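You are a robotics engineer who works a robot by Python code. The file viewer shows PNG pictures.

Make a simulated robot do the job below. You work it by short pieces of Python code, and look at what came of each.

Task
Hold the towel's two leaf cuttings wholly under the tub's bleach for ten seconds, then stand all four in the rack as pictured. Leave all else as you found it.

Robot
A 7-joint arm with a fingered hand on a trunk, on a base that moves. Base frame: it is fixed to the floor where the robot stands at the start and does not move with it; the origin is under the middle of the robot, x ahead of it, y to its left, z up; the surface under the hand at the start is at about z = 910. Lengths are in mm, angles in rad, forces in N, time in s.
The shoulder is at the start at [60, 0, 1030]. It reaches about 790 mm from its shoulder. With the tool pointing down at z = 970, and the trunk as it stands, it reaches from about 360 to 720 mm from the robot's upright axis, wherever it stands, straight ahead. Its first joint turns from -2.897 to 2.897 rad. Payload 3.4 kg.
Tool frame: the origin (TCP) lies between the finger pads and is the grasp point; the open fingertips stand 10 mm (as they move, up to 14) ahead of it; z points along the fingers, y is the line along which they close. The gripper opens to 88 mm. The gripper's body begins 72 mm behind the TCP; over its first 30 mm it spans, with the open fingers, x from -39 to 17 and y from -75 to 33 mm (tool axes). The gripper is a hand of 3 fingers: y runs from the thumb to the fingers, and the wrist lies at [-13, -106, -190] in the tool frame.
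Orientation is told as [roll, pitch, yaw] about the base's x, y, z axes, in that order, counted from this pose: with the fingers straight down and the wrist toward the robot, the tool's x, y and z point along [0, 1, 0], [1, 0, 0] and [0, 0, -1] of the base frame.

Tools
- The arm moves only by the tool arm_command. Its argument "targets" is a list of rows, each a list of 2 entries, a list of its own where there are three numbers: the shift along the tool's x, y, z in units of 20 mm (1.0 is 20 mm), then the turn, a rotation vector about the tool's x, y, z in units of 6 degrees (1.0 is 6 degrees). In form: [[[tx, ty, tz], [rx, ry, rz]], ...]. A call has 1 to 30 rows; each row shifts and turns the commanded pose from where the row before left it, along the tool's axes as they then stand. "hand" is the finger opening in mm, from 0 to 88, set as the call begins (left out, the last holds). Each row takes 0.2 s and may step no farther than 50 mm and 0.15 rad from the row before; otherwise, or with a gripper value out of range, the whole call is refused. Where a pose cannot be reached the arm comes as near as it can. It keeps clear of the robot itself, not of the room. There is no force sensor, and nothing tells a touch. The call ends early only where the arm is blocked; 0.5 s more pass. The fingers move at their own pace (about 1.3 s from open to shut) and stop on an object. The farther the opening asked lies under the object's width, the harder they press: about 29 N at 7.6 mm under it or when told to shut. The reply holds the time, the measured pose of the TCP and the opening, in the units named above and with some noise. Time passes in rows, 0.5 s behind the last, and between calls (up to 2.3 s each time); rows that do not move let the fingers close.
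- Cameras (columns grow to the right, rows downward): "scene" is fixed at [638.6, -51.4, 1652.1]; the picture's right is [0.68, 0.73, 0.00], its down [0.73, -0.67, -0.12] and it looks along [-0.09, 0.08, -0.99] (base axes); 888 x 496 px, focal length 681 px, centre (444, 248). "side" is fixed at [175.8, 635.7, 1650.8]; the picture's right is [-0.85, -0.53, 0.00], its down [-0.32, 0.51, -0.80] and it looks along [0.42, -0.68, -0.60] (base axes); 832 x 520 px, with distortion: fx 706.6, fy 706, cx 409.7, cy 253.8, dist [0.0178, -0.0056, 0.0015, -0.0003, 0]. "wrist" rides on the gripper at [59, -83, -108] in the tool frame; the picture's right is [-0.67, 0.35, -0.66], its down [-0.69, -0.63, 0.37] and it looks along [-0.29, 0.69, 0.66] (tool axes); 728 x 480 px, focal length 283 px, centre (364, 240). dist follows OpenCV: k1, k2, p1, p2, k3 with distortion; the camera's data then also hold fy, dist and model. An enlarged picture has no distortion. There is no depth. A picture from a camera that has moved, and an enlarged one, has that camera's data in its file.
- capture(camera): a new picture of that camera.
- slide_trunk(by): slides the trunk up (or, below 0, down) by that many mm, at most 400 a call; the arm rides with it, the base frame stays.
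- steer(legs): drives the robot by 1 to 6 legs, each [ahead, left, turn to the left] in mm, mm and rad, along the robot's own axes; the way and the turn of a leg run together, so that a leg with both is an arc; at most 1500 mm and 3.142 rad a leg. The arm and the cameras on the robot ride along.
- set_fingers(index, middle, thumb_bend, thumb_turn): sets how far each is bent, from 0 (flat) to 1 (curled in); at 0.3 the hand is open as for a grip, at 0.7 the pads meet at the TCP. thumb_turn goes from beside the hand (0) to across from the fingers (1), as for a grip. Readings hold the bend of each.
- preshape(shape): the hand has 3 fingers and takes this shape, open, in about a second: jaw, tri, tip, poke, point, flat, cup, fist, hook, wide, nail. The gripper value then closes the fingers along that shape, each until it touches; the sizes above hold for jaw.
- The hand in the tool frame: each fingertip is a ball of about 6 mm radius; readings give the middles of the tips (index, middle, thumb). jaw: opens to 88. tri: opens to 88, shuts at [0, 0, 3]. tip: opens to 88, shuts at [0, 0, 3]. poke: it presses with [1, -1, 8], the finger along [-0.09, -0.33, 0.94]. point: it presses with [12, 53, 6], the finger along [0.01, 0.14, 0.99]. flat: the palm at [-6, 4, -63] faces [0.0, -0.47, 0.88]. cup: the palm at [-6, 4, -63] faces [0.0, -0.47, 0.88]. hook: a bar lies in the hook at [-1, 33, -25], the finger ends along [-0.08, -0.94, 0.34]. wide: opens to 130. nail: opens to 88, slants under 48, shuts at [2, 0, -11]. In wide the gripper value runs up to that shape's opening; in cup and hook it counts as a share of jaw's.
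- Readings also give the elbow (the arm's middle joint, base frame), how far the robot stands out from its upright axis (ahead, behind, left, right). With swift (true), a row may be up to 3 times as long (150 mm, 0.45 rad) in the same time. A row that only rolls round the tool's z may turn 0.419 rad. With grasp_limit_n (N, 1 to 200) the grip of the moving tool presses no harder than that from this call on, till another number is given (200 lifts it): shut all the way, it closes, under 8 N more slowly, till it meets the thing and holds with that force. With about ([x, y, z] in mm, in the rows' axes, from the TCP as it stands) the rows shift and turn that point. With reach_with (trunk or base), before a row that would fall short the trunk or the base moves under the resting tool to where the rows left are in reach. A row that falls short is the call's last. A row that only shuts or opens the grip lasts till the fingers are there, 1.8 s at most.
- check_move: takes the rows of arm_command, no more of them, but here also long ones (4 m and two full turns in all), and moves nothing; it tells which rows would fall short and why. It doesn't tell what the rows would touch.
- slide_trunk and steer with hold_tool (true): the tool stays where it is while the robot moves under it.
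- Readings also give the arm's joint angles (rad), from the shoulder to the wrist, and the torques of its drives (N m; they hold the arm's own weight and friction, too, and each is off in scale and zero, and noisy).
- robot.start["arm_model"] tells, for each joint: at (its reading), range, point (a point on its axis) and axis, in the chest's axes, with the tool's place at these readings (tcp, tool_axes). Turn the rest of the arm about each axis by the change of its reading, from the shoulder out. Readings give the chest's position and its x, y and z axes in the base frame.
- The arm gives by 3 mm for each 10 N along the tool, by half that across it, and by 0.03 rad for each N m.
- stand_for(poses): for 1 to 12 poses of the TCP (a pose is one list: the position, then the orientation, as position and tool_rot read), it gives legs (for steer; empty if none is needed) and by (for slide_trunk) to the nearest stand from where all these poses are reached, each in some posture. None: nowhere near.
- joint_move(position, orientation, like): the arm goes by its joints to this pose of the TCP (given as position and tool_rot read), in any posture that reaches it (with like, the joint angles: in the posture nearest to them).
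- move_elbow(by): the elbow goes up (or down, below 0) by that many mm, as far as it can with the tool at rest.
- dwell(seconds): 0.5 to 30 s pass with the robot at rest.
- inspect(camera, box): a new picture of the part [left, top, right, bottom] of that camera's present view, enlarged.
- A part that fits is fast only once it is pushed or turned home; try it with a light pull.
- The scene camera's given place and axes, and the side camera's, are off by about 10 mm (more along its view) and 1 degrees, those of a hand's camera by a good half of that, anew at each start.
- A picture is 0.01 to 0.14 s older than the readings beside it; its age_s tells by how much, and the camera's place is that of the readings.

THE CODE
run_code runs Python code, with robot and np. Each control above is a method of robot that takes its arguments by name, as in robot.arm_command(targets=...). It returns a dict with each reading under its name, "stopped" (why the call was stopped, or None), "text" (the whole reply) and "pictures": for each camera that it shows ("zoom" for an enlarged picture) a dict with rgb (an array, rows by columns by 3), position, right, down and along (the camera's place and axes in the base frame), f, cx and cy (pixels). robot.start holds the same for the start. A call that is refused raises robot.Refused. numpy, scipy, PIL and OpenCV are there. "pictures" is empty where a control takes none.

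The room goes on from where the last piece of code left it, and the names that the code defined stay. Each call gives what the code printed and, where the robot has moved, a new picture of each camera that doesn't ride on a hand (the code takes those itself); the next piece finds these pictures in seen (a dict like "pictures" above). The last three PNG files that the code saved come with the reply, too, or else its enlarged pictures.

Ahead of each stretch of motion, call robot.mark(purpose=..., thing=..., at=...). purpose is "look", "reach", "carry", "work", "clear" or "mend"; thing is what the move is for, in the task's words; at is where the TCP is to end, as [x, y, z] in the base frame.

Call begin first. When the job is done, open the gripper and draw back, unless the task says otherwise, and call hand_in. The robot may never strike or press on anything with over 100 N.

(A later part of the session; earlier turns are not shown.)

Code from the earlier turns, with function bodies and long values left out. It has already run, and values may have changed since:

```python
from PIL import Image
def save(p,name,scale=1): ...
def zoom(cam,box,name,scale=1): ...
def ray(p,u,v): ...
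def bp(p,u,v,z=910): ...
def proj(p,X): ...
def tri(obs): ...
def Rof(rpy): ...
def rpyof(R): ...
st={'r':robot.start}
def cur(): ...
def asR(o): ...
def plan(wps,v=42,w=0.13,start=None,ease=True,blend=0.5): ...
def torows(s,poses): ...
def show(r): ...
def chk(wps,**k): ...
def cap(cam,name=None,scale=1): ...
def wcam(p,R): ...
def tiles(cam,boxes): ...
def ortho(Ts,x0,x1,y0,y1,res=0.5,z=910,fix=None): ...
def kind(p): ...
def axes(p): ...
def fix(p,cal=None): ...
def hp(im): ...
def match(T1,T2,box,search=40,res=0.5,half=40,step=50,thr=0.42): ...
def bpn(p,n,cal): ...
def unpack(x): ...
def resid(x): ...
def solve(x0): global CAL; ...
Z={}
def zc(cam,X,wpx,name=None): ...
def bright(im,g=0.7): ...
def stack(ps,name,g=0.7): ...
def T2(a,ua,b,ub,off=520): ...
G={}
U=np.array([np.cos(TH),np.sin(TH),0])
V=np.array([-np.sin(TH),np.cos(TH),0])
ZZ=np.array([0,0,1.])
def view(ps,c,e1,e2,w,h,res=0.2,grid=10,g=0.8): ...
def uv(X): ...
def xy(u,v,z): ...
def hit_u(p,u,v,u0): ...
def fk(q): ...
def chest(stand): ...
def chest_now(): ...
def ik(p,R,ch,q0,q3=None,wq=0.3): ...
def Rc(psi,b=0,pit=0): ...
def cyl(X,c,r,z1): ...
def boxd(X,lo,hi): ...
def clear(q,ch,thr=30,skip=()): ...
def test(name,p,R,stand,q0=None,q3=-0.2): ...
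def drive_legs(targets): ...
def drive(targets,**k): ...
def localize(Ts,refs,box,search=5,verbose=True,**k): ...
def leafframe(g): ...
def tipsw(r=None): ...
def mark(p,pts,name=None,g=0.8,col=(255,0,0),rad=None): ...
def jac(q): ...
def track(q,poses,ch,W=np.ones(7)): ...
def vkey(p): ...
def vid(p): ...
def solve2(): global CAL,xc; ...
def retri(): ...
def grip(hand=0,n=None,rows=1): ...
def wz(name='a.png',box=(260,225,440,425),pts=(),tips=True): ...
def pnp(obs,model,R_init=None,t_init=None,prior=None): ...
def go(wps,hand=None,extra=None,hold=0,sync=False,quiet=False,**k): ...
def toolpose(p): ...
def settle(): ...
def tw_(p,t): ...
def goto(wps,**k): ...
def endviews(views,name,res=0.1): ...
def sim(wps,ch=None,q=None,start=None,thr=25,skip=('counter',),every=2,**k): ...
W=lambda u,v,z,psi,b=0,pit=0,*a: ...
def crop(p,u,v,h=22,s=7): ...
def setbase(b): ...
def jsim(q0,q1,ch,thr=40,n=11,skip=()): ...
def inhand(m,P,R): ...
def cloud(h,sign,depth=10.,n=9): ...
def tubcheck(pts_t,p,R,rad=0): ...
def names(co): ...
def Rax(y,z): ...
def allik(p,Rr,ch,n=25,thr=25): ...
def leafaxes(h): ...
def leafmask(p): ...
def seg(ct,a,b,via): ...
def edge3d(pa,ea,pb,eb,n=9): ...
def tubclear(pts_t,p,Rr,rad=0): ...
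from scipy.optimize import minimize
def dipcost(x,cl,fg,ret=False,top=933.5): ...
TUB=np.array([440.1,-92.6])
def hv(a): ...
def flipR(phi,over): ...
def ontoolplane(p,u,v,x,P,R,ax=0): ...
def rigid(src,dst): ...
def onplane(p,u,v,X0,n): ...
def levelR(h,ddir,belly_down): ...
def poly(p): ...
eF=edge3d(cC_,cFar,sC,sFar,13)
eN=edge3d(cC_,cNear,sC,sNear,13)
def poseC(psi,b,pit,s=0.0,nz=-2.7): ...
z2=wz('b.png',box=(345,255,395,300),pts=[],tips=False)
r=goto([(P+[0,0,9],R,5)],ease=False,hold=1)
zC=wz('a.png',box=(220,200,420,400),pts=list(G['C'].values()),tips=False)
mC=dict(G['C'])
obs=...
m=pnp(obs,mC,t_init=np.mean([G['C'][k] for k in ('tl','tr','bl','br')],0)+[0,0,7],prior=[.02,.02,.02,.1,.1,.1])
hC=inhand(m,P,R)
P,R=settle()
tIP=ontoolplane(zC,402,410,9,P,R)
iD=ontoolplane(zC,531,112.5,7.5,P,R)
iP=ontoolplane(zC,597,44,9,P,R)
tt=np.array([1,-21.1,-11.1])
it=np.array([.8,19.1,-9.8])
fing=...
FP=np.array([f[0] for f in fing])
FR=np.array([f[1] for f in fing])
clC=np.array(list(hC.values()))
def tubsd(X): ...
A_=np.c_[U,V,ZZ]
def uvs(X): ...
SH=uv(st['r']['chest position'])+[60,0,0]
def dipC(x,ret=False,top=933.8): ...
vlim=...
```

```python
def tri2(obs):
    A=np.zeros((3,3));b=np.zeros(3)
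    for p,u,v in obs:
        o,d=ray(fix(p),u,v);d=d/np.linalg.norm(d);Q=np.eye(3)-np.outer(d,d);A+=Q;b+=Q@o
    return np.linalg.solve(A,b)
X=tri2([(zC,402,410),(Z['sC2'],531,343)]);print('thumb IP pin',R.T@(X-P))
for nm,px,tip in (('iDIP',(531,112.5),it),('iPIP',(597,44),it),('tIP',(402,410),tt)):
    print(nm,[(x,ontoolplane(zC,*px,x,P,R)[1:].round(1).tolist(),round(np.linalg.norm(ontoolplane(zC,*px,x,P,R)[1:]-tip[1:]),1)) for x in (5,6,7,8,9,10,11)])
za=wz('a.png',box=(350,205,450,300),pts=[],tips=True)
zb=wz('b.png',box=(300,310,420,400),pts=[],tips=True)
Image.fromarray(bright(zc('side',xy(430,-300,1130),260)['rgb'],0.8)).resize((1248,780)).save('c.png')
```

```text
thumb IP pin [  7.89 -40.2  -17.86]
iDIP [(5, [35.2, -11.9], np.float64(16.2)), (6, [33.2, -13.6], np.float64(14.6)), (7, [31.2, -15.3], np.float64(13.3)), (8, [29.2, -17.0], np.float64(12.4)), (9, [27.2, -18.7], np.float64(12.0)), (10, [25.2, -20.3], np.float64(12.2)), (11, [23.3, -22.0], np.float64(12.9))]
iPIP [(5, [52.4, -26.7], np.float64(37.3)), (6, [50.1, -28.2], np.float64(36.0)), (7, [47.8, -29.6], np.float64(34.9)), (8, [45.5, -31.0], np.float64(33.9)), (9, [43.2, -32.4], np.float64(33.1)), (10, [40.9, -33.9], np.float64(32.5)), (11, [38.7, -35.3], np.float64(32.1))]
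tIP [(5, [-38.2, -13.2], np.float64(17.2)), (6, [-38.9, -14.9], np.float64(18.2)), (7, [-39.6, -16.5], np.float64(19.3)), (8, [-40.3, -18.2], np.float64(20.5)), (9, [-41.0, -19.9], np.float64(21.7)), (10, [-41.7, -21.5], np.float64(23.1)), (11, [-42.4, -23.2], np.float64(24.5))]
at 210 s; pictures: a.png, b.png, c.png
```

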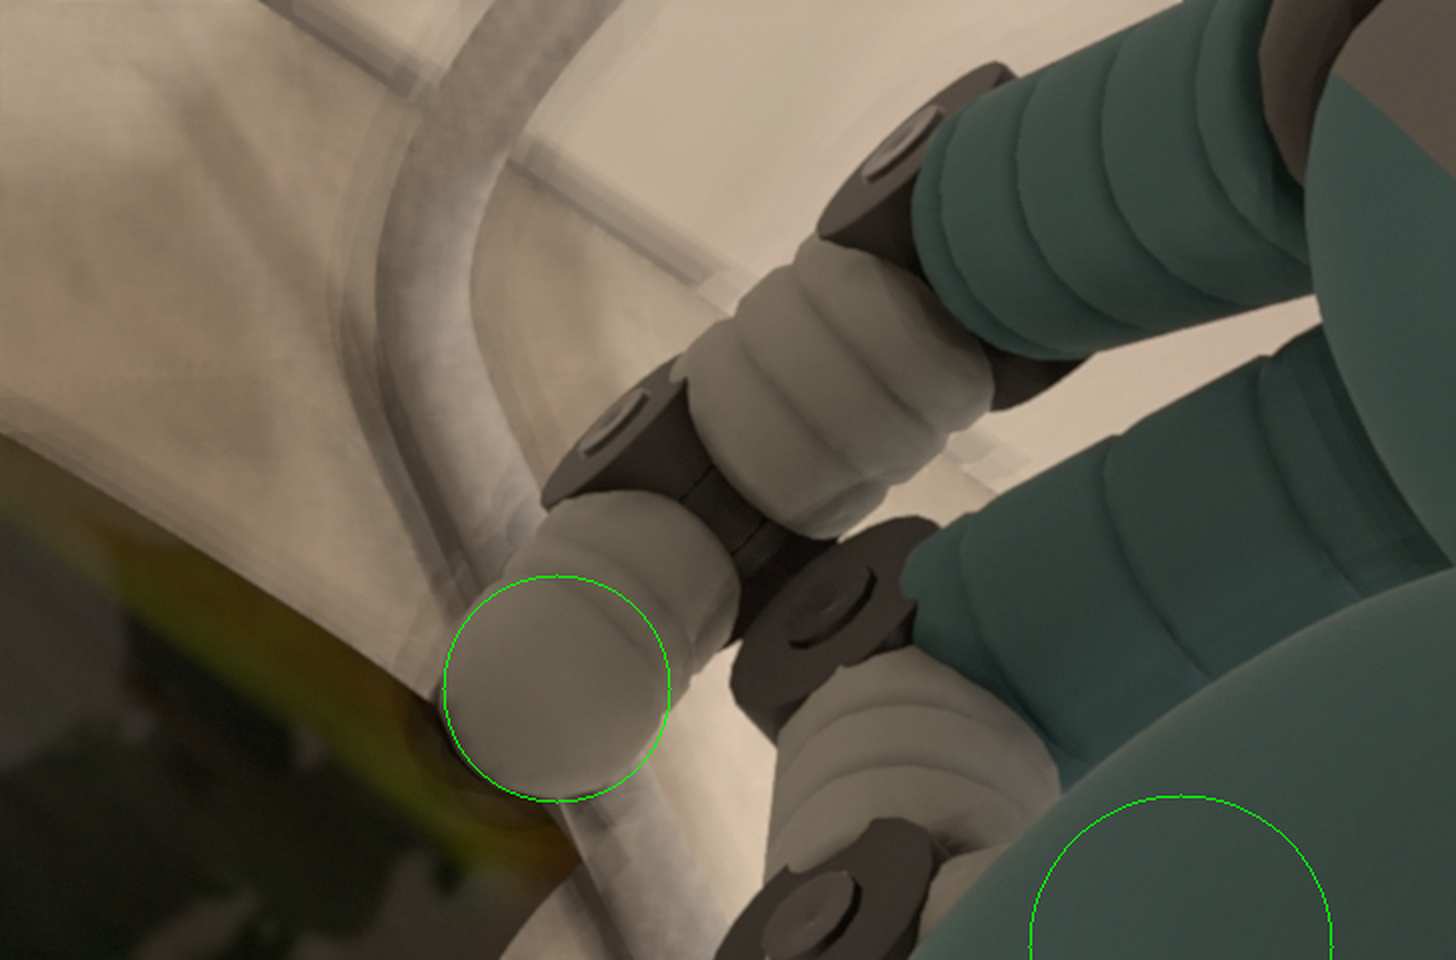

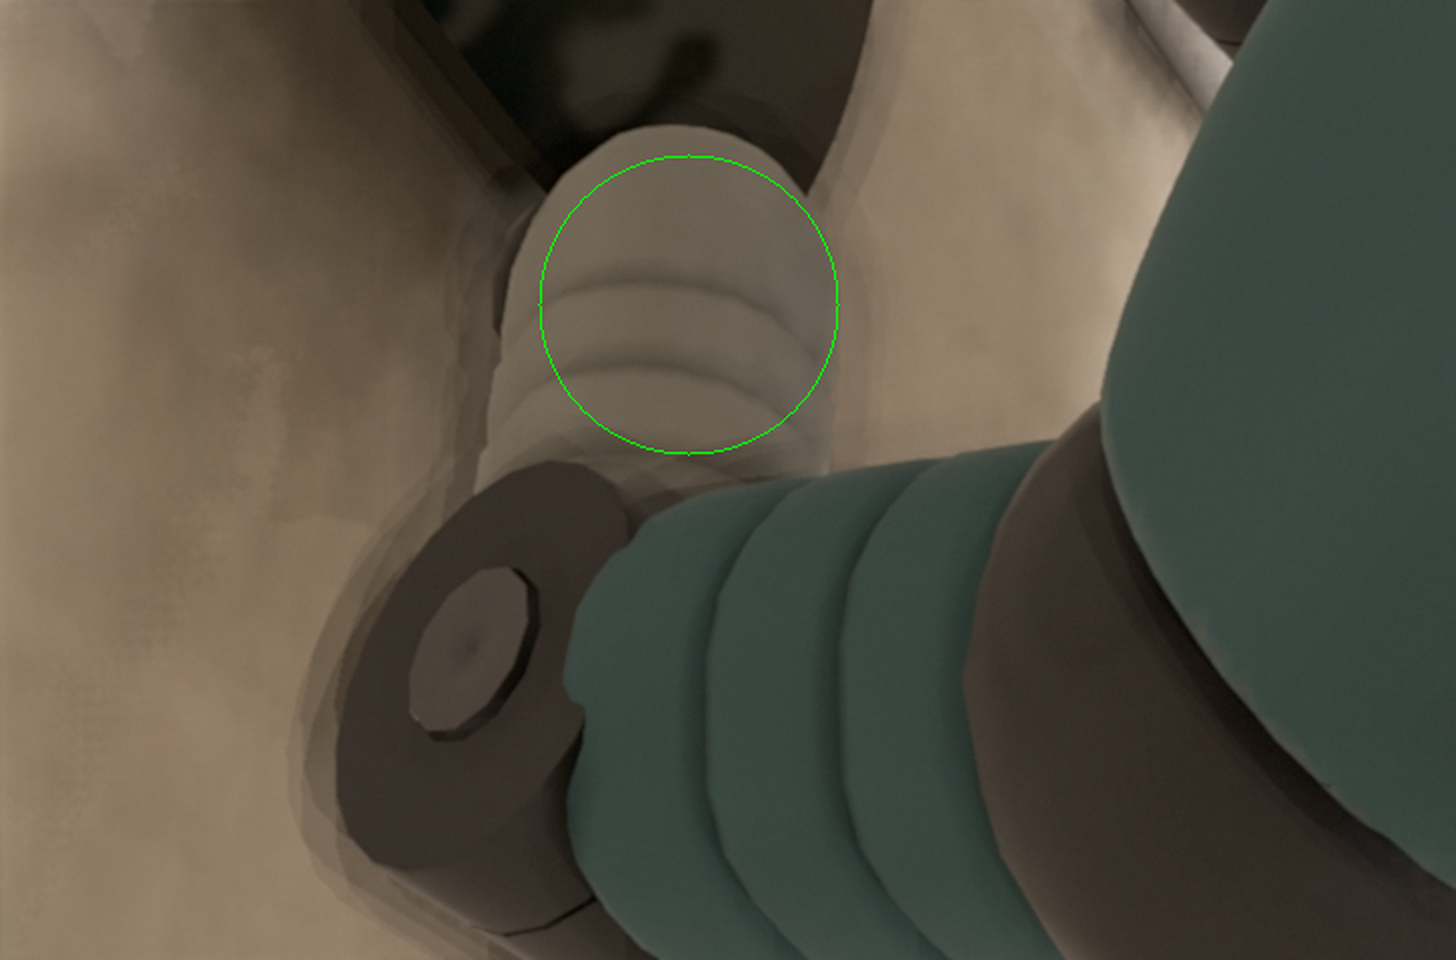

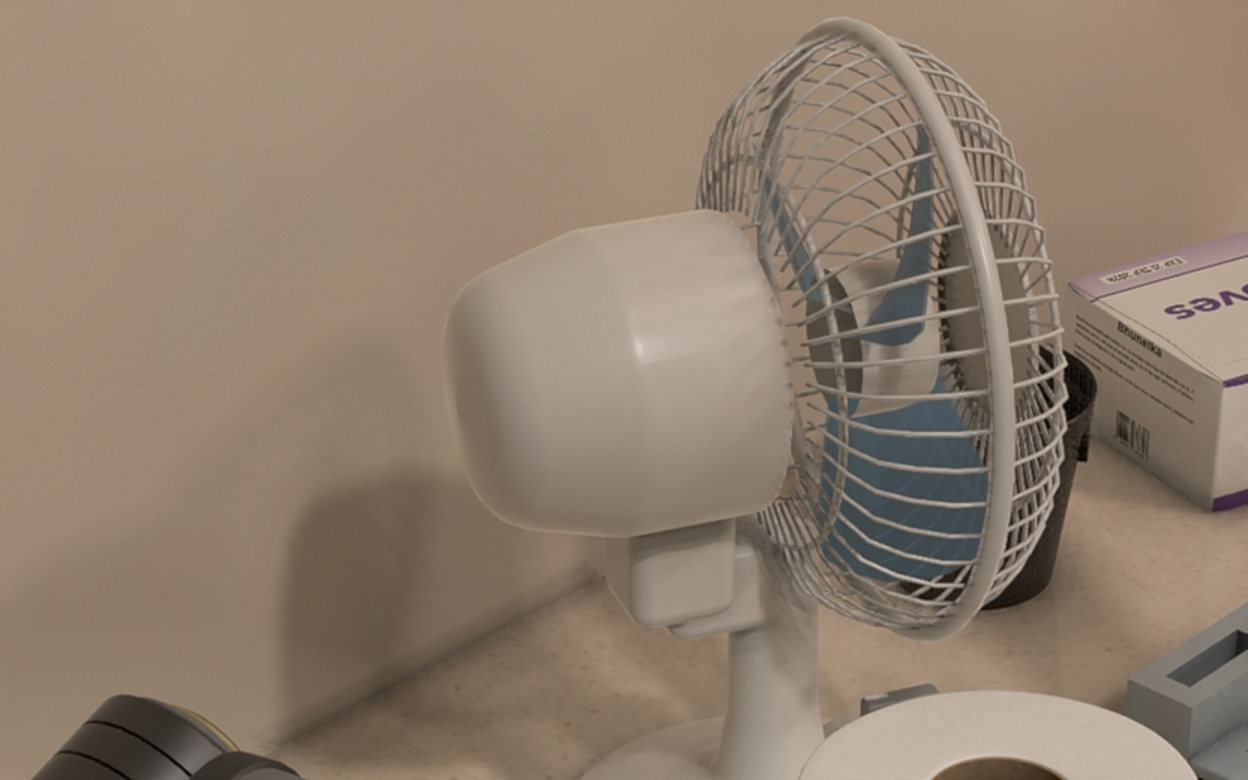

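```python
import inspect as _insp
from PIL import Image
for c in ['scene','side','wrist']:
    r=robot.capture(camera=c)
    Image.fromarray(r['pictures'][c]['rgb']).save(f'/tmp/now_{c}.png')
print(r['text'])
```

```text
taken
at 210 s; pictures: now_scene.png, now_side.png, now_wrist.png
```

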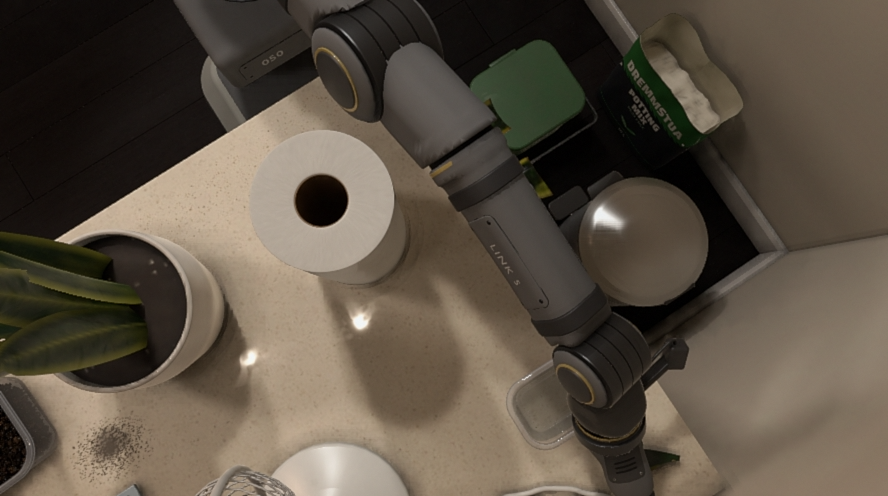

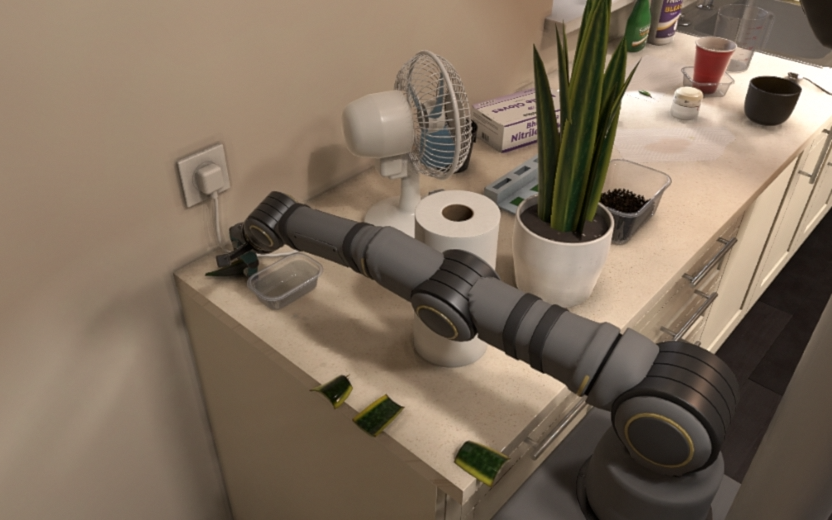

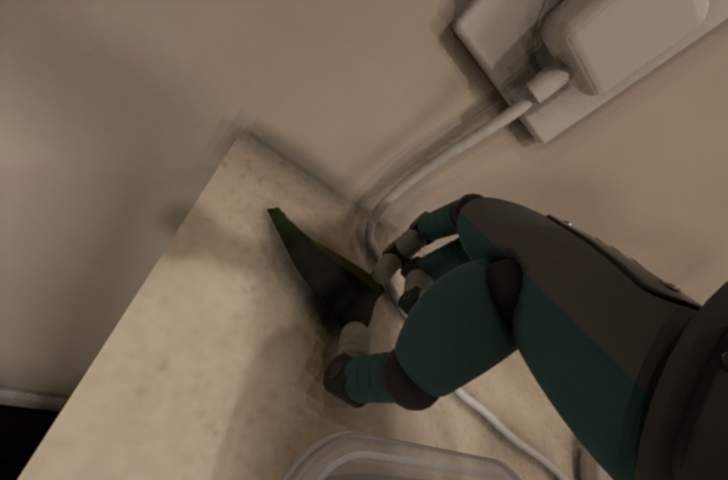

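```python
for c in ['scene','side']:
    Image.fromarray(robot.start['pictures'][c]['rgb']).save(f'/tmp/start_{c}.png')
r=robot.inspect(camera='side',box=[580,40,780,165])
Image.fromarray(r['pictures']['zoom']['rgb']).save('/tmp/z_far.png')
import dis
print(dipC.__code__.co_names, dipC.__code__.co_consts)
print(FP,FR,vlim if 'vlim' in globals() else None,SH)
print(clC.shape, hC)
```

```text
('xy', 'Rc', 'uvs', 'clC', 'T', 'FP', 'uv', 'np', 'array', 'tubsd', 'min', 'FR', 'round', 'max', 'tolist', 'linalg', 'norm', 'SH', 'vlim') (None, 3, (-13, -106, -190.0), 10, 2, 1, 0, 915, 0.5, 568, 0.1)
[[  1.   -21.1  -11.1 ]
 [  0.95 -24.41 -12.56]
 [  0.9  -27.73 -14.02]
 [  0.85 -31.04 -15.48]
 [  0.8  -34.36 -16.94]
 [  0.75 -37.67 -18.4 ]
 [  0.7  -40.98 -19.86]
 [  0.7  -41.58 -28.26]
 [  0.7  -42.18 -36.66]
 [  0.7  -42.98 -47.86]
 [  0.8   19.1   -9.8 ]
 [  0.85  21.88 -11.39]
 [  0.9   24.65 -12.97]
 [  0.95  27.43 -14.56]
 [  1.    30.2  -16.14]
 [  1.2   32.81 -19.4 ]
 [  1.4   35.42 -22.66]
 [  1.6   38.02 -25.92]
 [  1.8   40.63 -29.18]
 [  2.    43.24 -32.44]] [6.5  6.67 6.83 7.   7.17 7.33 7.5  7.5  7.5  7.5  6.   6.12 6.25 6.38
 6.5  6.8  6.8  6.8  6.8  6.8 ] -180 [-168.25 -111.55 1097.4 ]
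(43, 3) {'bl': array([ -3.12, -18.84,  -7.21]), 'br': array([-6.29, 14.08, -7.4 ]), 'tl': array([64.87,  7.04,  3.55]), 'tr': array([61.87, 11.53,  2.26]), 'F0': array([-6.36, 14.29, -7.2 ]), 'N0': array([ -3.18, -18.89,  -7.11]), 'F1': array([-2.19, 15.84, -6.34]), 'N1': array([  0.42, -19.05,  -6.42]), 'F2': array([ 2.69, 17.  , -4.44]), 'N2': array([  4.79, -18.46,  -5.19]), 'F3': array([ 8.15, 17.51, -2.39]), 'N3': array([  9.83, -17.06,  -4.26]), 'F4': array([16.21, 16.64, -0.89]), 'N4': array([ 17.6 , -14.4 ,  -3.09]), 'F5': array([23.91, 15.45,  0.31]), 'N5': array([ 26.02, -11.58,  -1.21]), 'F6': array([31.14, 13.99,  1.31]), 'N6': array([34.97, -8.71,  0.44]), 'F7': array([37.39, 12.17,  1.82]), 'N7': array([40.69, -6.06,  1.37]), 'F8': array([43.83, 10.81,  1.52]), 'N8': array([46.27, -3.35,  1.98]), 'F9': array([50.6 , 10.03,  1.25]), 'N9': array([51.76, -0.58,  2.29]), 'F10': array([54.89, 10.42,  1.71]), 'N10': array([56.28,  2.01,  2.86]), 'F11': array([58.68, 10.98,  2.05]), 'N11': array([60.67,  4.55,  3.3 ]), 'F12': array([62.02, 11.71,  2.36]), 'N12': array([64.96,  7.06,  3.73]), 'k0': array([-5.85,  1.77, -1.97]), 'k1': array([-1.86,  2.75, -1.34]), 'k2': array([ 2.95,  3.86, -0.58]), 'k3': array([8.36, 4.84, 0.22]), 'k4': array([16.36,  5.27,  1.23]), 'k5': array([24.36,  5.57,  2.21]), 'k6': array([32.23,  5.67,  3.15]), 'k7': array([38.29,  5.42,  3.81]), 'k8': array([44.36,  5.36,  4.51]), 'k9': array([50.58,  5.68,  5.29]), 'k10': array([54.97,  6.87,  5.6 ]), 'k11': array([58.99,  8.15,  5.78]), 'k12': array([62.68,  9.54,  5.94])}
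at 210 s; pictures: start_scene.png, start_side.png, z_far.png
```

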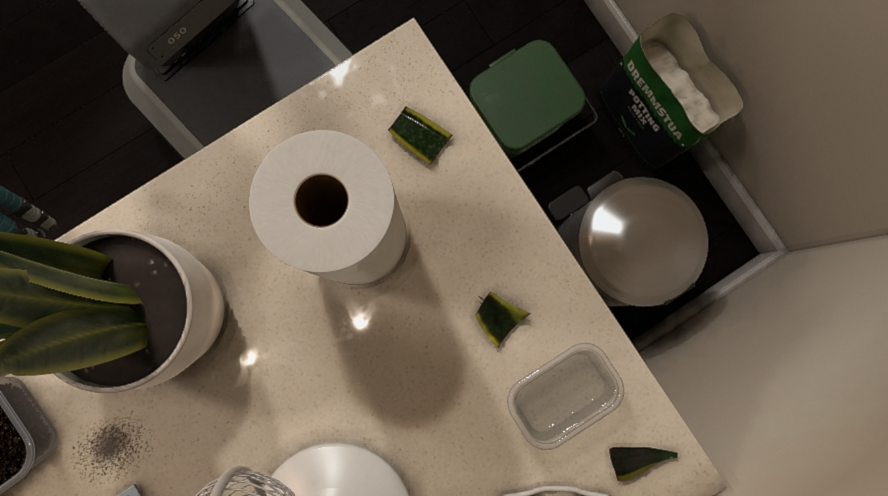

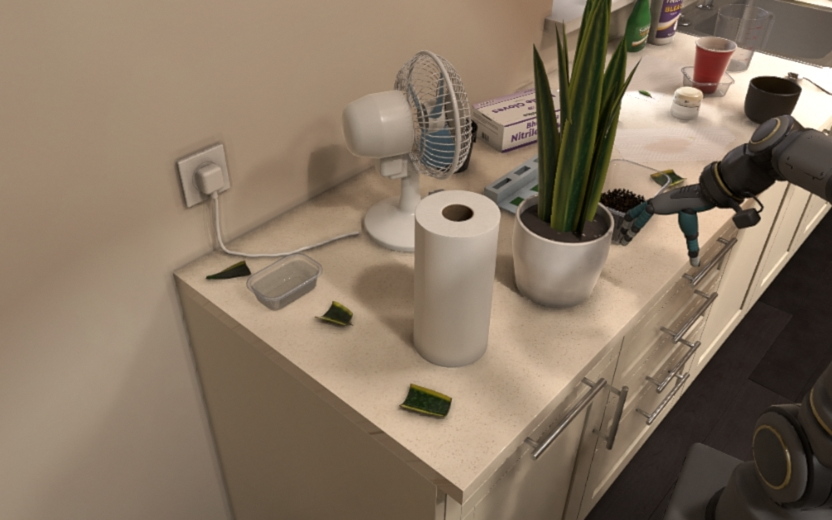

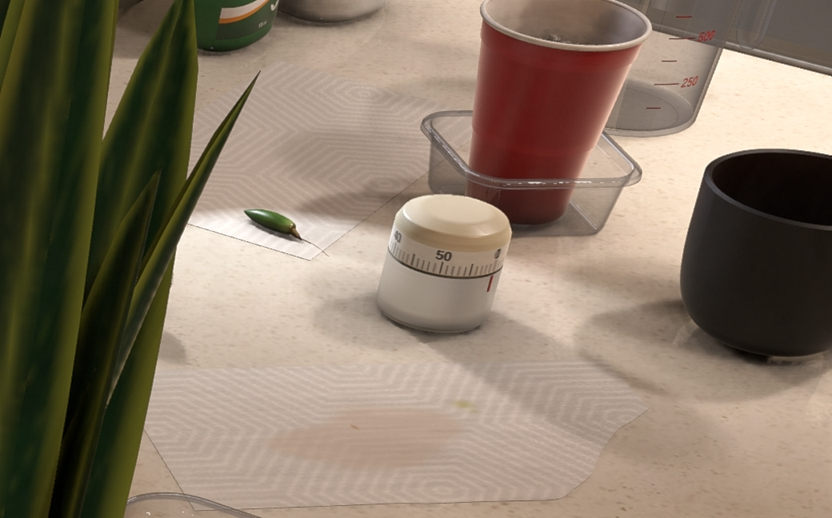

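```python
np.set_printoptions(precision=1,suppress=True,linewidth=170)
for k in ['bl','br','tl','tr']+[f'{a}{i}' for i in (2,4,6,7,8,9,10,11) for a in 'NkF']:
    if k in mC: print(k, uv(mC[k]) if np.abs(mC[k]).max()>700 else mC[k])
print(st['r'].keys())
print(st['r']['text'])
wps=[W(536,-82,935,-18,4,9,0.5),W(520,-82,964,-18,4,9),W(360,-80,964,-20,4,9),W(318,-80,935,-20,4,9),W(315,-80,911,-20,4,9,0.5)]
print(chk(wps))
sim(wps,every=2,thr=40)
```

```text
321, 0.391, -0.023, 0.623, 0.574]
joint torques: [0.13, -15.49, -0.76, -4.84, -0.1, -0.42, -0.04]
elbow: [463.1, 64.6, 1110.7]
joints allow a turn about the tool's z of: [0.0, -0.524]
trunk travel left (down, up): [-571.0, 19.0]
robot x, y, heading: [143.3, 92.0, -0.185]
stands out: [813.0, 265.0, 277.0, 268.0]
chest position: [144.8, 94.3, 1097.4]
chest axes: [[0.9833, -0.1822, -0.0002], [0.1822, 0.9833, -0.0007], [0.0003, 0.0006, 1.0]]
92 every row is in reach
fingertips at the last pose, as now bent (base frame): [[919.0, -23.0, 944.0], [889.0, -19.0, 977.0], [884.0, -3.0, 939.0]]
{'stopped': None, 'text': 'every row is in reach\nfingertips at the last pose, as now bent (base frame): [[919.0, -23.0, 944.0], [889.0, -19.0, 977.0], [884.0, -3.0, 939.0]]', 'every row is in reach': '', 'fingertips at the last pose, as now bent (base frame)': [[919.0, -23.0, 944.0], [889.0, -19.0, 977.0], [884.0, -3.0, 939.0]], 'pictures': {}}
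0 [-0.17, 1.34, -0.32, 0.48, -0.02, 0.58, 0.57] e0 [  92.  -79. 1125.] [ 401.  -63. 1087.] {'roll': (11, 'fore'), 'wall': (28, 'hand10'), 'tub': (3, 'hand8')}
2 [-0.17, 1.34, -0.32, 0.48, -0.02, 0.59, 0.57] e0 [  92.  -79. 1126.] [ 401.  -63. 1088.] {'roll': (11, 'fore'), 'wall': (28, 'hand10'), 'tub': (3, 'hand8')}
4 [-0.17, 1.34, -0.32, 0.48, -0.02, 0.59, 0.57] e0 [  91.  -79. 1126.] [ 401.  -64. 1089.] {'roll': (11, 'fore'), 'wall': (28, 'hand10'), 'tub': (3, 'hand8')}
6 [-0.17, 1.33, -0.32, 0.49, -0.02, 0.59, 0.57] e0 [  91.  -79. 1127.] [ 401.  -64. 1090.] {'roll': (11, 'fore'), 'wall': (28, 'hand10'), 'tub': (4, 'hand8')}
8 [-0.17, 1.33, -0.32, 0.49, -0.02, 0.59, 0.57] e0 [  91.  -79. 1128.] [ 401.  -64. 1091.] {'roll': (11, 'fore'), 'wall': (28, 'hand10'), 'tub': (4, 'hand8')}
10 [-0.17, 1.33, -0.32, 0.49, -0.02, 0.59, 0.57] e0 [  91.  -79. 1128.] [ 401.  -64. 1092.] {'roll': (11, 'fore'), 'wall': (28, 'hand10'), 'tub': (5, 'hand8')}
12 [-0.17, 1.33, -0.32, 0.49, -0.02, 0.59, 0.57] e0 [  91.  -79. 1129.] [ 401.  -64. 1093.] {'roll': (11, 'fore'), 'wall': (28, 'hand10'), 'tub': (5, 'hand8')}
14 [-0.17, 1.32, -0.32, 0.49, -0.02, 0.59, 0.57] e0 [  91.  -79. 1130.] [ 401.  -64. 1094.] {'roll': (11, 'fore'), 'wall': (28, 'hand10'), 'tub': (6, 'hand8')}
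16 [-0.17, 1.32, -0.32, 0.49, -0.02, 0.59, 0.57] e0 [  91.  -79. 1130.] [ 401.  -64. 1095.] {'roll': (11, 'fore'), 'wall': (28, 'hand10'), 'tub': (6, 'hand8')}
18 [-0.17, 1.32, -0.32, 0.49, -0.02, 0.59, 0.57] e0 [  91.  -79. 1131.] [ 401.  -64. 1096.] {'roll': (11, 'fore'), 'wall': (28, 'hand10'), 'tub': (7, 'hand8')}
20 [-0.17, 1.32, -0.32, 0.49, -0.02, 0.59, 0.57] e0 [  91.  -79. 1132.] [ 401.  -64. 1097.] {'roll': (11, 'fore'), 'wall': (28, 'hand10'), 'tub': (8, 'hand8')}
22 [-0.17, 1.31, -0.32, 0.49, -0.02, 0.6, 0.56] e0 [  91.  -79. 1132.] [ 401.  -64. 1098.] {'roll': (11, 'fore'), 'wall': (28, 'hand10'), 'tub': (8, 'hand8')}
24 [-0.17, 1.31, -0.32, 0.5, -0.02, 0.6, 0.56] e0 [  91.  -79. 1133.] [ 401.  -64. 1099.] {'roll': (11, 'fore'), 'wall': (28, 'hand10'), 'tub': (9, 'hand8')}
26 [-0.17, 1.31, -0.32, 0.5, -0.02, 0.6, 0.56] e0 [  91.  -79. 1133.] [ 401.  -64. 1100.] {'roll': (11, 'fore'), 'wall': (28, 'hand10'), 'tub': (10, 'hand8')}
28 [-0.17, 1.31, -0.32, 0.5, -0.02, 0.6, 0.56] e0 [  91.  -79. 1134.] [ 401.  -64. 1101.] {'roll': (11, 'fore'), 'wall': (28, 'hand10'), 'tub': (11, 'hand8')}
30 [-0.17, 1.31, -0.32, 0.5, -0.02, 0.6, 0.56] e0 [  90.  -79. 1134.] [ 401.  -64. 1102.] {'roll': (11, 'fore'), 'wall': (28, 'hand10'), 'tub': (11, 'hand8')}
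32 [-0.17, 1.3, -0.32, 0.5, -0.02, 0.6, 0.56] e0 [  90.  -79. 1135.] [ 401.  -64. 1103.] {'roll': (11, 'fore'), 'wall': (28, 'hand10'), 'tub': (12, 'hand8')}
34 [-0.17, 1.3, -0.32, 0.5, -0.02, 0.6, 0.56] e0 [  90.  -79. 1136.] [ 401.  -64. 1104.] {'roll': (11, 'fore'), 'wall': (28, 'hand10'), 'tub': (13, 'hand8')}
36 [-0.18, 1.27, -0.32, 0.55, -0.02, 0.59, 0.56] e0 [  89.  -77. 1144.] [ 399.  -64. 1108.] {'roll': (13, 'fore'), 'wall': (30, 'hand10'), 'tub': (16, 'hand8')}
38 [-0.34, 0.87, -0.39, 1.21, -0.06, 0.35, 0.6] e0 [  45.  -52. 1240.] [ 338.  -62. 1134.] {'tub': (38, 'hand8')}
40 [-0.61, 0.62, -0.6, 1.71, -0.13, 0.16, 0.72] e0 [ -12.  -29. 1293.] [ 255.  -58. 1134.] {'tub': (36, 'hand10')}
42 [-0.9, 0.56, -0.84, 2.04, -0.14, -0.02, 0.82] e0 [ -48.   -4. 1305.] [ 187.  -57. 1107.] {'roll': (28, 'hand0'), 'tub': (33, 'hand10')}
44 [-0.91, 0.57, -0.85, 2.06, -0.14, -0.03, 0.82] e0 [ -49.   -2. 1305.] [ 183.  -57. 1104.] {'roll': (27, 'hand0'), 'tub': (35, 'hand10')}
46 [-0.91, 0.57, -0.85, 2.06, -0.14, -0.04, 0.82] e0 [ -49.   -2. 1304.] [ 183.  -57. 1103.] {'roll': (27, 'hand0'), 'tub': (34, 'hand10')}
48 [-0.91, 0.57, -0.84, 2.06, -0.13, -0.04, 0.82] e0 [ -48.   -1. 1304.] [ 183.  -57. 1102.] {'roll': (27, 'hand0'), 'tub': (34, 'hand10')}
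50 [-0.91, 0.58, -0.84, 2.06, -0.13, -0.04, 0.82] e0 [ -48.   -1. 1303.] [ 183.  -57. 1101.] {'roll': (27, 'hand0'), 'tub': (34, 'hand10')}
52 [-0.91, 0.58, -0.84, 2.06, -0.13, -0.05, 0.82] e0 [ -48.   -0. 1303.] [ 183.  -57. 1100.] {'roll': (27, 'hand0'), 'tub': (33, 'hand10')}
54 [-0.91, 0.58, -0.84, 2.06, -0.13, -0.05, 0.83] e0 [ -47.   -0. 1303.] [ 183.  -57. 1099.] {'roll': (27, 'hand0'), 'tub': (33, 'hand10')}
56 [-0.91, 0.58, -0.84, 2.06, -0.13, -0.05, 0.83] e0 [ -47.    0. 1302.] [ 183.  -57. 1098.] {'roll': (27, 'hand0'), 'tub': (33, 'hand10')}
58 [-0.91, 0.59, -0.84, 2.06, -0.13, -0.05, 0.83] e0 [ -46.    1. 1302.] [ 182.  -57. 1097.] {'roll': (27, 'hand0'), 'tub': (33, 'hand10')}
60 [-0.91, 0.59, -0.84, 2.06, -0.13, -0.06, 0.83] e0 [ -46.    1. 1301.] [ 182.  -57. 1096.] {'roll': (27, 'hand0'), 'tub': (33, 'hand10')}
62 [-0.91, 0.59, -0.84, 2.07, -0.13, -0.06, 0.83] e0 [ -45.    2. 1301.] [ 182.  -57. 1095.] {'roll': (27, 'hand0'), 'tub': (32, 'hand10')}
64 [-0.9, 0.6, -0.84, 2.07, -0.13, -0.06, 0.83] e0 [ -45.    2. 1300.] [ 182.  -57. 1094.] {'roll': (27, 'hand0'), 'tub': (32, 'hand10')}
66 [-0.9, 0.6, -0.83, 2.07, -0.13, -0.07, 0.83] e0 [ -45.    2. 1300.] [ 182.  -57. 1093.] {'roll': (27, 'hand0'), 'tub': (32, 'hand10')}
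68 [-0.9, 0.6, -0.83, 2.07, -0.12, -0.07, 0.83] e0 [ -44.    3. 1299.] [ 182.  -57. 1092.] {'roll': (27, 'hand0'), 'tub': (32, 'hand10')}
70 [-0.9, 0.6, -0.83, 2.07, -0.12, -0.07, 0.83] e0 [ -44.    3. 1299.] [ 182.  -57. 1091.] {'roll': (27, 'hand0'), 'tub': (32, 'hand10')}
72 [-0.9, 0.61, -0.83, 2.07, -0.12, -0.07, 0.83] e0 [ -43.    3. 1298.] [ 182.  -57. 1090.] {'roll': (27, 'hand0'), 'tub': (32, 'hand10')}
74 [-0.9, 0.61, -0.83, 2.07, -0.12, -0.08, 0.83] e0 [ -43.    4. 1298.] [ 181.  -57. 1089.] {'roll': (27, 'hand0'), 'tub': (32, 'hand10')}
76 [-0.9, 0.61, -0.83, 2.07, -0.12, -0.08, 0.84] e0 [ -42.    4. 1297.] [ 181.  -57. 1088.] {'roll': (27, 'hand0'), 'tub': (32, 'hand10')}
78 [-0.9, 0.62, -0.83, 2.07, -0.12, -0.08, 0.84] e0 [ -42.    5. 1297.] [ 181.  -57. 1087.] {'roll': (27, 'hand0'), 'tub': (32, 'hand10')}
80 [-0.9, 0.62, -0.83, 2.07, -0.12, -0.08, 0.84] e0 [ -41.    5. 1296.] [ 181.  -57. 1086.] {'roll': (27, 'hand0'), 'tub': (32, 'hand10')}
82 [-0.9, 0.62, -0.83, 2.07, -0.12, -0.09, 0.84] e0 [ -41.    5. 1296.] [ 181.  -57. 1085.] {'roll': (27, 'hand0'), 'tub': (32, 'hand10')}
84 [-0.9, 0.62, -0.82, 2.07, -0.12, -0.09, 0.84] e0 [ -41.    6. 1295.] [ 181.  -57. 1084.] {'roll': (27, 'hand0'), 'tub': (32, 'hand10')}
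86 [-0.9, 0.63, -0.82, 2.07, -0.12, -0.09, 0.84] e0 [ -40.    6. 1295.] [ 181.  -57. 1083.] {'roll': (27, 'hand0'), 'tub': (32, 'hand10')}
88 [-0.9, 0.63, -0.82, 2.07, -0.12, -0.09, 0.84] e0 [ -40.    7. 1294.] [ 181.  -57. 1082.] {'roll': (27, 'hand0'), 'tub': (32, 'hand10')}
90 [-0.9, 0.63, -0.82, 2.07, -0.11, -0.1, 0.84] e0 [ -39.    7. 1294.] [ 181.  -57. 1081.] {'roll': (27, 'hand0'), 'tub': (32, 'hand10')}
91 [-0.9, 0.63, -0.82, 2.07, -0.11, -0.1, 0.84] e0 [ -39.    7. 1293.] [ 180.  -57. 1081.] {'roll': (27, 'hand0'), 'tub': (32, 'hand10')}
rows 92 maxerr 0.0 max dq [0.2 0.2 0.1 0.4 0.  0.1 0.1] worst {'roll': (11, 'fore', 0), 'wall': (28, 'hand10', 0), 'tub': (3, 'hand8', 0)} end [-0.9, 0.63, -0.82, 2.07, -0.11, -0.1, 0.84]
at 210 s; pictures: scene, side
```

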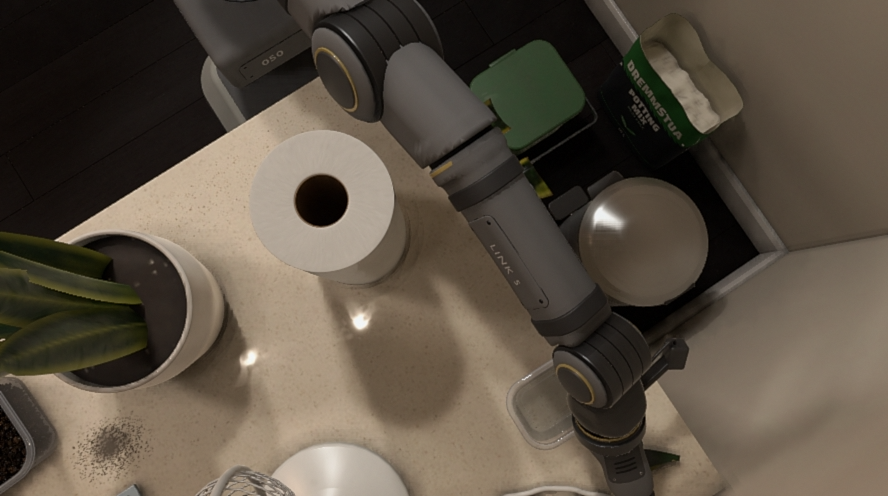

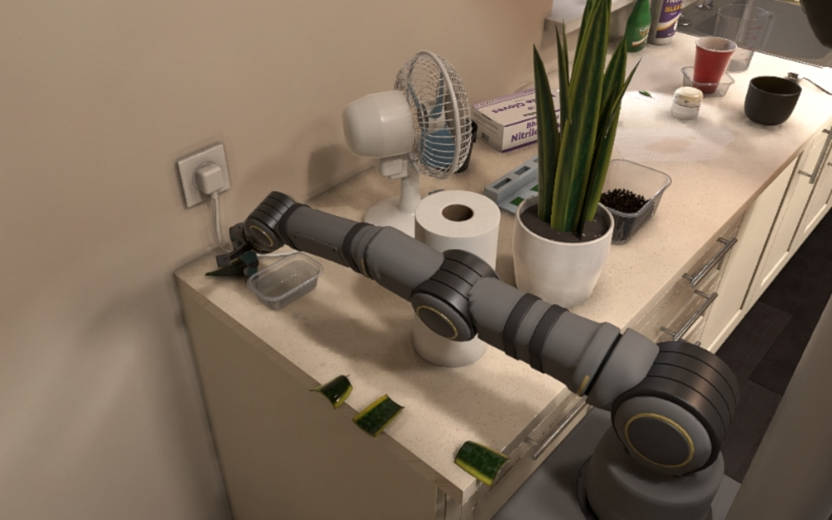

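```python
for k in ['bl','br','tl','tr']+[f'{a}{i}' for i in (2,6,8,9,10,11) for a in 'NkF']:
    if k in mC: print(k, uv(mC[k]) , end=' | ')
print()
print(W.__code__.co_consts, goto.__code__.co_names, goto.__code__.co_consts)
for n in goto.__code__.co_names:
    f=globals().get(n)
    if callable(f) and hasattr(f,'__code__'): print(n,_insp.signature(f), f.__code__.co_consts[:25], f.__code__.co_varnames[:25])
print(st['r']['text'][:900])
```

```text
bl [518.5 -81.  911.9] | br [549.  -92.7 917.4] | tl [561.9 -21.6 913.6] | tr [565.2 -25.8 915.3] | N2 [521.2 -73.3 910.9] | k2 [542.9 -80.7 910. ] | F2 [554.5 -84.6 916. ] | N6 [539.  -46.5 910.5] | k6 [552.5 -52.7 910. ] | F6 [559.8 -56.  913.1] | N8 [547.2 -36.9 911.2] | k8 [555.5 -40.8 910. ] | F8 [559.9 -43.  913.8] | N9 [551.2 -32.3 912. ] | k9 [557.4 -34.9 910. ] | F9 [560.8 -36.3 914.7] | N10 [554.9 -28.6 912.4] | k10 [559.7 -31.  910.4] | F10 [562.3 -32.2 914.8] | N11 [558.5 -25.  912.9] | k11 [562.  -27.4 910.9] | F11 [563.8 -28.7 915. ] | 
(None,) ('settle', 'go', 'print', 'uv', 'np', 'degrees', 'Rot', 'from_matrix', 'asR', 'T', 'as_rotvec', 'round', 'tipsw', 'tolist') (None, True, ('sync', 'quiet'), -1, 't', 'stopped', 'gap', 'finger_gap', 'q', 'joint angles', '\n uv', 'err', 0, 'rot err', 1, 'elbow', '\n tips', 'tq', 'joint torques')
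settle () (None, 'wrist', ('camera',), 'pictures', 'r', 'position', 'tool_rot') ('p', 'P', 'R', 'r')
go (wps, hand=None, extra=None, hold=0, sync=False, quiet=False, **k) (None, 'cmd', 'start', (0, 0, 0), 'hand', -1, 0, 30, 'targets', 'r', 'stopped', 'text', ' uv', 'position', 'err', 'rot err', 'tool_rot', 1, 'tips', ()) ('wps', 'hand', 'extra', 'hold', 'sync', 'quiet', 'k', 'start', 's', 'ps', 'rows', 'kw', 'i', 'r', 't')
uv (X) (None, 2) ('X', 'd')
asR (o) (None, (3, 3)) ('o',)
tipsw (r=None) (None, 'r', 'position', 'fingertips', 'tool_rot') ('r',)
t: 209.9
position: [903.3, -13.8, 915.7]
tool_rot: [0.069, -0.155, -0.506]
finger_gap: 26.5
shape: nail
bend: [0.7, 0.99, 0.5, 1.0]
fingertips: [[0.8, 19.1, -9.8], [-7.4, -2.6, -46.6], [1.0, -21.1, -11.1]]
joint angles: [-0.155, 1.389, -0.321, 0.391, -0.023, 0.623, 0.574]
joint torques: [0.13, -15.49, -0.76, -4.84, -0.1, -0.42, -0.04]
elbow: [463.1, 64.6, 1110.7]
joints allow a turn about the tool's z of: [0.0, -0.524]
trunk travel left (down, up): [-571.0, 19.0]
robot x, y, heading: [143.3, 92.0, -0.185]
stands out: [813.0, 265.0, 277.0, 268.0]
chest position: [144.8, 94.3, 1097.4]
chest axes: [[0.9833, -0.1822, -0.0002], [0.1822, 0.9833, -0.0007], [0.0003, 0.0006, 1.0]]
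at 210 s; pictures: none, as the robot has not moved
```

```python
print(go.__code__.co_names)
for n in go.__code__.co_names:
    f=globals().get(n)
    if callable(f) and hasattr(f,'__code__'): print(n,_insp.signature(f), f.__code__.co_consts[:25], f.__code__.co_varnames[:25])
wps=[W(536,-82,930,-18,4,9,6),W(522,-82,962,-18,4,9,20),W(365,-80,962,-20,4,9),W(322,-80,935,-20,4,9),W(318,-80,911.5,-20,4,9,10)]
sim(wps,every=2,thr=40)
# leaf C in its own frame
a0=uv(mC['k0']);a1=uv(mC['k12'])
for i in range(13):
    n,f,k=uv(mC[f'N{i}']),uv(mC[f'F{i}']),uv(mC[f'k{i}'])
    print(i,'w %.1f'%np.linalg.norm(n-f),'zN %.1f zF %.1f'%(n[2],f[2]),'mid',(n+f)/2,'to tip %.1f'%np.linalg.norm((n+f)/2-(uv(mC['tl'])+uv(mC['tr']))/2))
```

```text
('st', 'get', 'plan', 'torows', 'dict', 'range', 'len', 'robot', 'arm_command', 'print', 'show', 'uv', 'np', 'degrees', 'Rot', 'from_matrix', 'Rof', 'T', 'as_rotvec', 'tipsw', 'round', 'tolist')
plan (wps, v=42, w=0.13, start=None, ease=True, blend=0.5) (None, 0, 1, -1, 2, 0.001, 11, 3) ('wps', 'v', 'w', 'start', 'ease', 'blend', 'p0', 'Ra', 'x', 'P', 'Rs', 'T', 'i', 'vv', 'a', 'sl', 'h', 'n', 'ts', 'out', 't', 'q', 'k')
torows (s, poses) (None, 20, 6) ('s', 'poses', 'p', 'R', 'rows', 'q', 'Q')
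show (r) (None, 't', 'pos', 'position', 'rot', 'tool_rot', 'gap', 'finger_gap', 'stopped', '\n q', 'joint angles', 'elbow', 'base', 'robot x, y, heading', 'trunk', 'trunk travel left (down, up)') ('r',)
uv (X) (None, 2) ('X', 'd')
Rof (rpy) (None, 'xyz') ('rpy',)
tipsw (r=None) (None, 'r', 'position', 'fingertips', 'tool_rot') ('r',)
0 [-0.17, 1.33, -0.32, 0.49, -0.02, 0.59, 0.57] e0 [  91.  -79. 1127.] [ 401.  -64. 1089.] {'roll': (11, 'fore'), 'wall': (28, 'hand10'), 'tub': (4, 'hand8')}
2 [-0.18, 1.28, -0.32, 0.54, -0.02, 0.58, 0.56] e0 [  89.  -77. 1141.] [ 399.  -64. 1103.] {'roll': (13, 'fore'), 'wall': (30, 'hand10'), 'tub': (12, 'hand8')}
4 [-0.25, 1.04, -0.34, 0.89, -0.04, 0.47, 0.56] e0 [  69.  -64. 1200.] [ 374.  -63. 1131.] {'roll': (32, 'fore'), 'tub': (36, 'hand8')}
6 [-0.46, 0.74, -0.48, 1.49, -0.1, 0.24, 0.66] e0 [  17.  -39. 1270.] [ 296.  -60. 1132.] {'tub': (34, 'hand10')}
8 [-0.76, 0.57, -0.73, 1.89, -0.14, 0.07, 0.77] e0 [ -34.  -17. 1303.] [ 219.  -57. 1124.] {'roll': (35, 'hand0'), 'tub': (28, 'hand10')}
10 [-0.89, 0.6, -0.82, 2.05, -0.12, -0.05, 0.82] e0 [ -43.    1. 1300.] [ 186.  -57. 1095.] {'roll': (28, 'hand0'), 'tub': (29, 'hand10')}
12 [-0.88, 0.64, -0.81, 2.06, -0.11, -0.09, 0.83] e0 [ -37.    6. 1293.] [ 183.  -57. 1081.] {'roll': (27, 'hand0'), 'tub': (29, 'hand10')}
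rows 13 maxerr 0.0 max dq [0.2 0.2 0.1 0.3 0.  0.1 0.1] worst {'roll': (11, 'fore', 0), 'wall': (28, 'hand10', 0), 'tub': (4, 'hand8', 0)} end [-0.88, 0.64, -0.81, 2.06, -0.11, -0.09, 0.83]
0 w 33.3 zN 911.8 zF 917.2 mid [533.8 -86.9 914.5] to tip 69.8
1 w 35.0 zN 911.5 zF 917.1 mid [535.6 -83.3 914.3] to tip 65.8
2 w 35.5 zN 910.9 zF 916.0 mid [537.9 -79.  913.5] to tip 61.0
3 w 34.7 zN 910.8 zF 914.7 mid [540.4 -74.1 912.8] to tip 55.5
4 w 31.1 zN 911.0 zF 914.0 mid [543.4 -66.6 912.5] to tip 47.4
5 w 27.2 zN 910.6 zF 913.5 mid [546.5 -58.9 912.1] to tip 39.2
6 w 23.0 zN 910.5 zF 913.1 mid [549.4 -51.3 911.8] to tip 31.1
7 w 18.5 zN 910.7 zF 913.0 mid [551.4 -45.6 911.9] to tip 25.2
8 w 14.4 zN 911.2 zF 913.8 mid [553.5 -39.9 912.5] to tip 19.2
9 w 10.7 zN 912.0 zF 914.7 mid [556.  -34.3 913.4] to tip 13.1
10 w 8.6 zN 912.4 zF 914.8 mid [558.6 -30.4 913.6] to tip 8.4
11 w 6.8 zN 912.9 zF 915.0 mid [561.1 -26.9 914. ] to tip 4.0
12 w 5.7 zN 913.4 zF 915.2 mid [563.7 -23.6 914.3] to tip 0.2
at 210 s; pictures: none, as the robot has not moved
```

```python
robot.mark(purpose='carry',thing='pointed leaf cutting',at=xy(320,-80,910.5).tolist())
wps=[W(536,-82,930,-18,4,9,6),W(522,-82,962,-18,4,9,20),W(365,-80,962,-20,4,9),W(324,-80,935,-20,4,9),W(320,-80,910.5,-20,4,9,8)]
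goto(wps)
wz('a.png',box=(230,170,470,430))
Z=zc('side',xy(330,-55,915),90,'b.png')
```

```text
t 212.8 stopped None gap 25.9 q [-0.862, 0.646, -0.791, 2.037, -0.086, -0.084, 0.808] 
 uv [321.4 -78.  911.8] err [1.4 2.  1.3] rot err [-0.1 -0.   0.1] elbow [ -35.    6. 1289.] 
 tips [[337.6, -83.9, 924.5], [308.8, -83.7, 958.0], [300.3, -69.8, 919.5]] tq [0.53, -8.17, -2.6, -3.07, 0.08, -0.52, 0.04]
at 213 s; pictures: scene, side, a.png
```

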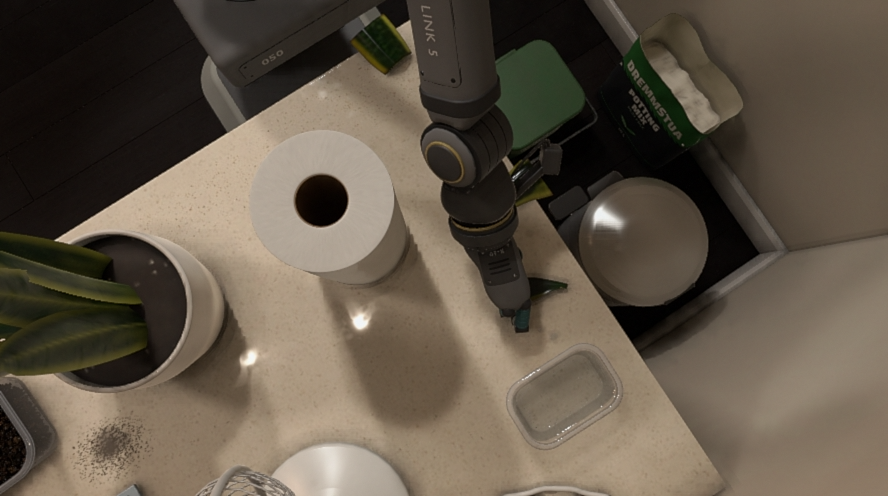

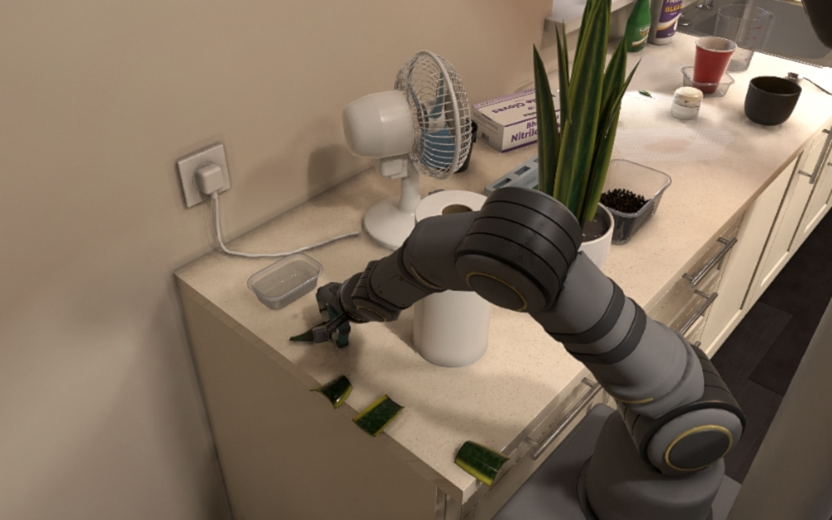

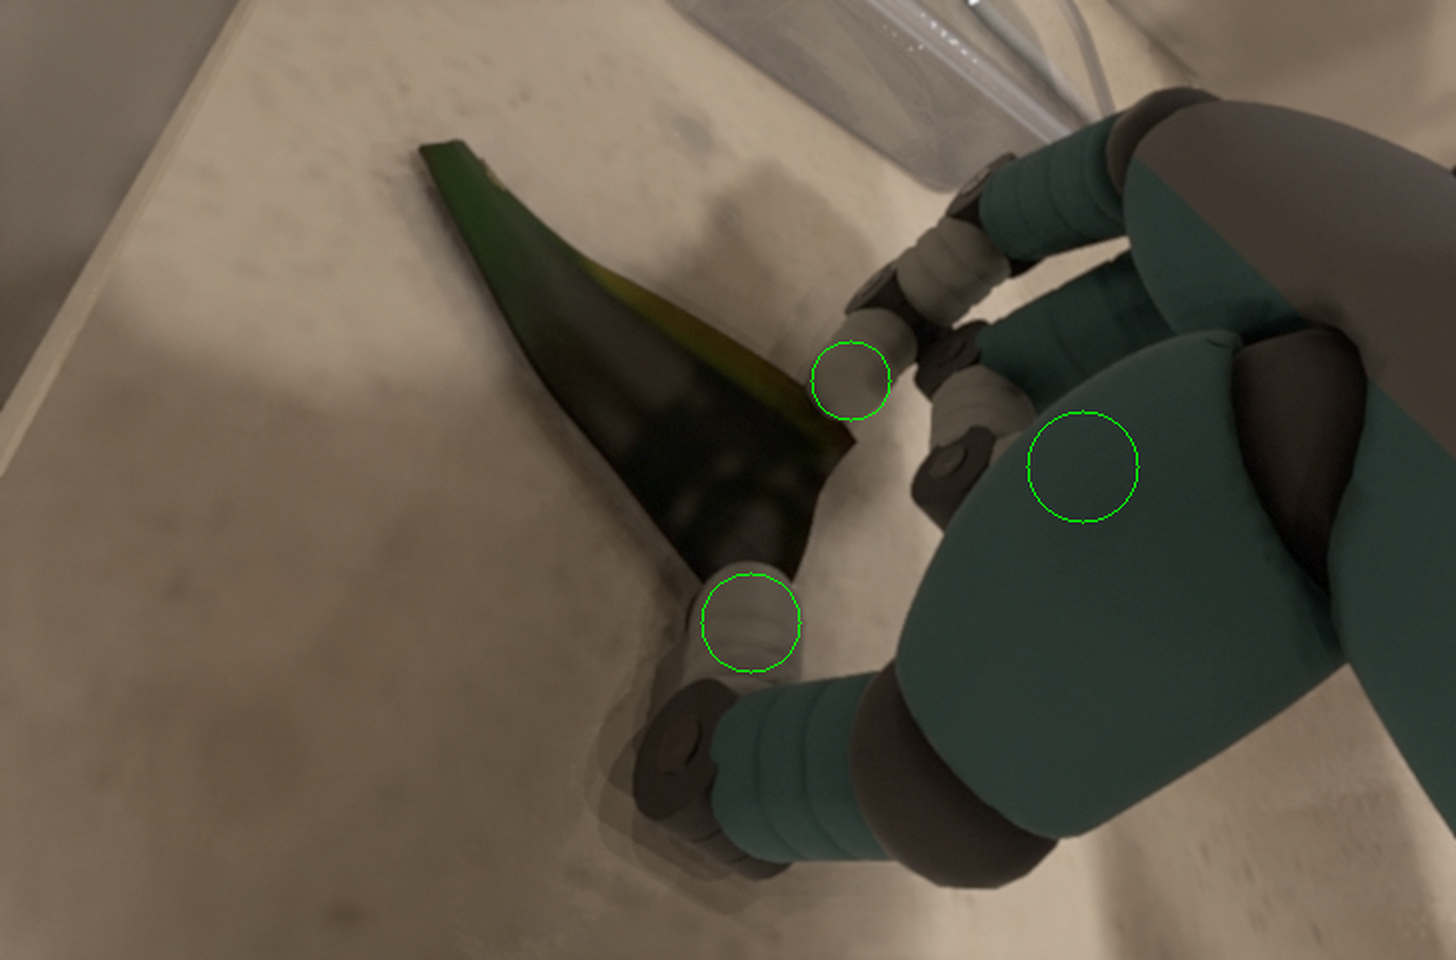

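```python
robot.mark(purpose='clear',thing='pointed leaf cutting',at=xy(321,-79,910).tolist())
goto([W(321,-79,909.5,-20,4,9,3)],hand=40,hold=2)
wz('a.png',box=(230,170,470,430))
Z=zc('scene',xy(335,-50,913),90,'b.png')
Zs1=Z
Z=zc('side',xy(335,-50,913),90,'c.png')
Zd1=Z
print(st['r']['fingertips'])
```

```text
t 214.2 stopped None gap 42.2 q [-0.853, 0.644, -0.784, 2.035, -0.089, -0.084, 0.806] 
 uv [320.  -79.4 909.1] err [-1.  -0.4 -0.4] rot err [0.1 0.2 0. ] elbow [ -35.    3. 1289.] 
 tips [[342.1, -88.2, 922.1], [308.3, -85.2, 948.2], [292.3, -69.7, 916.0]] tq [0.0, -6.93, -1.13, -0.99, -0.12, 0.3, -0.07]
[[0.1, 25.5, -9.2], [-6.7, -2.8, -40.5], [0.1, -27.9, -11.3]]
at 214 s; pictures: scene, side, a.png
```

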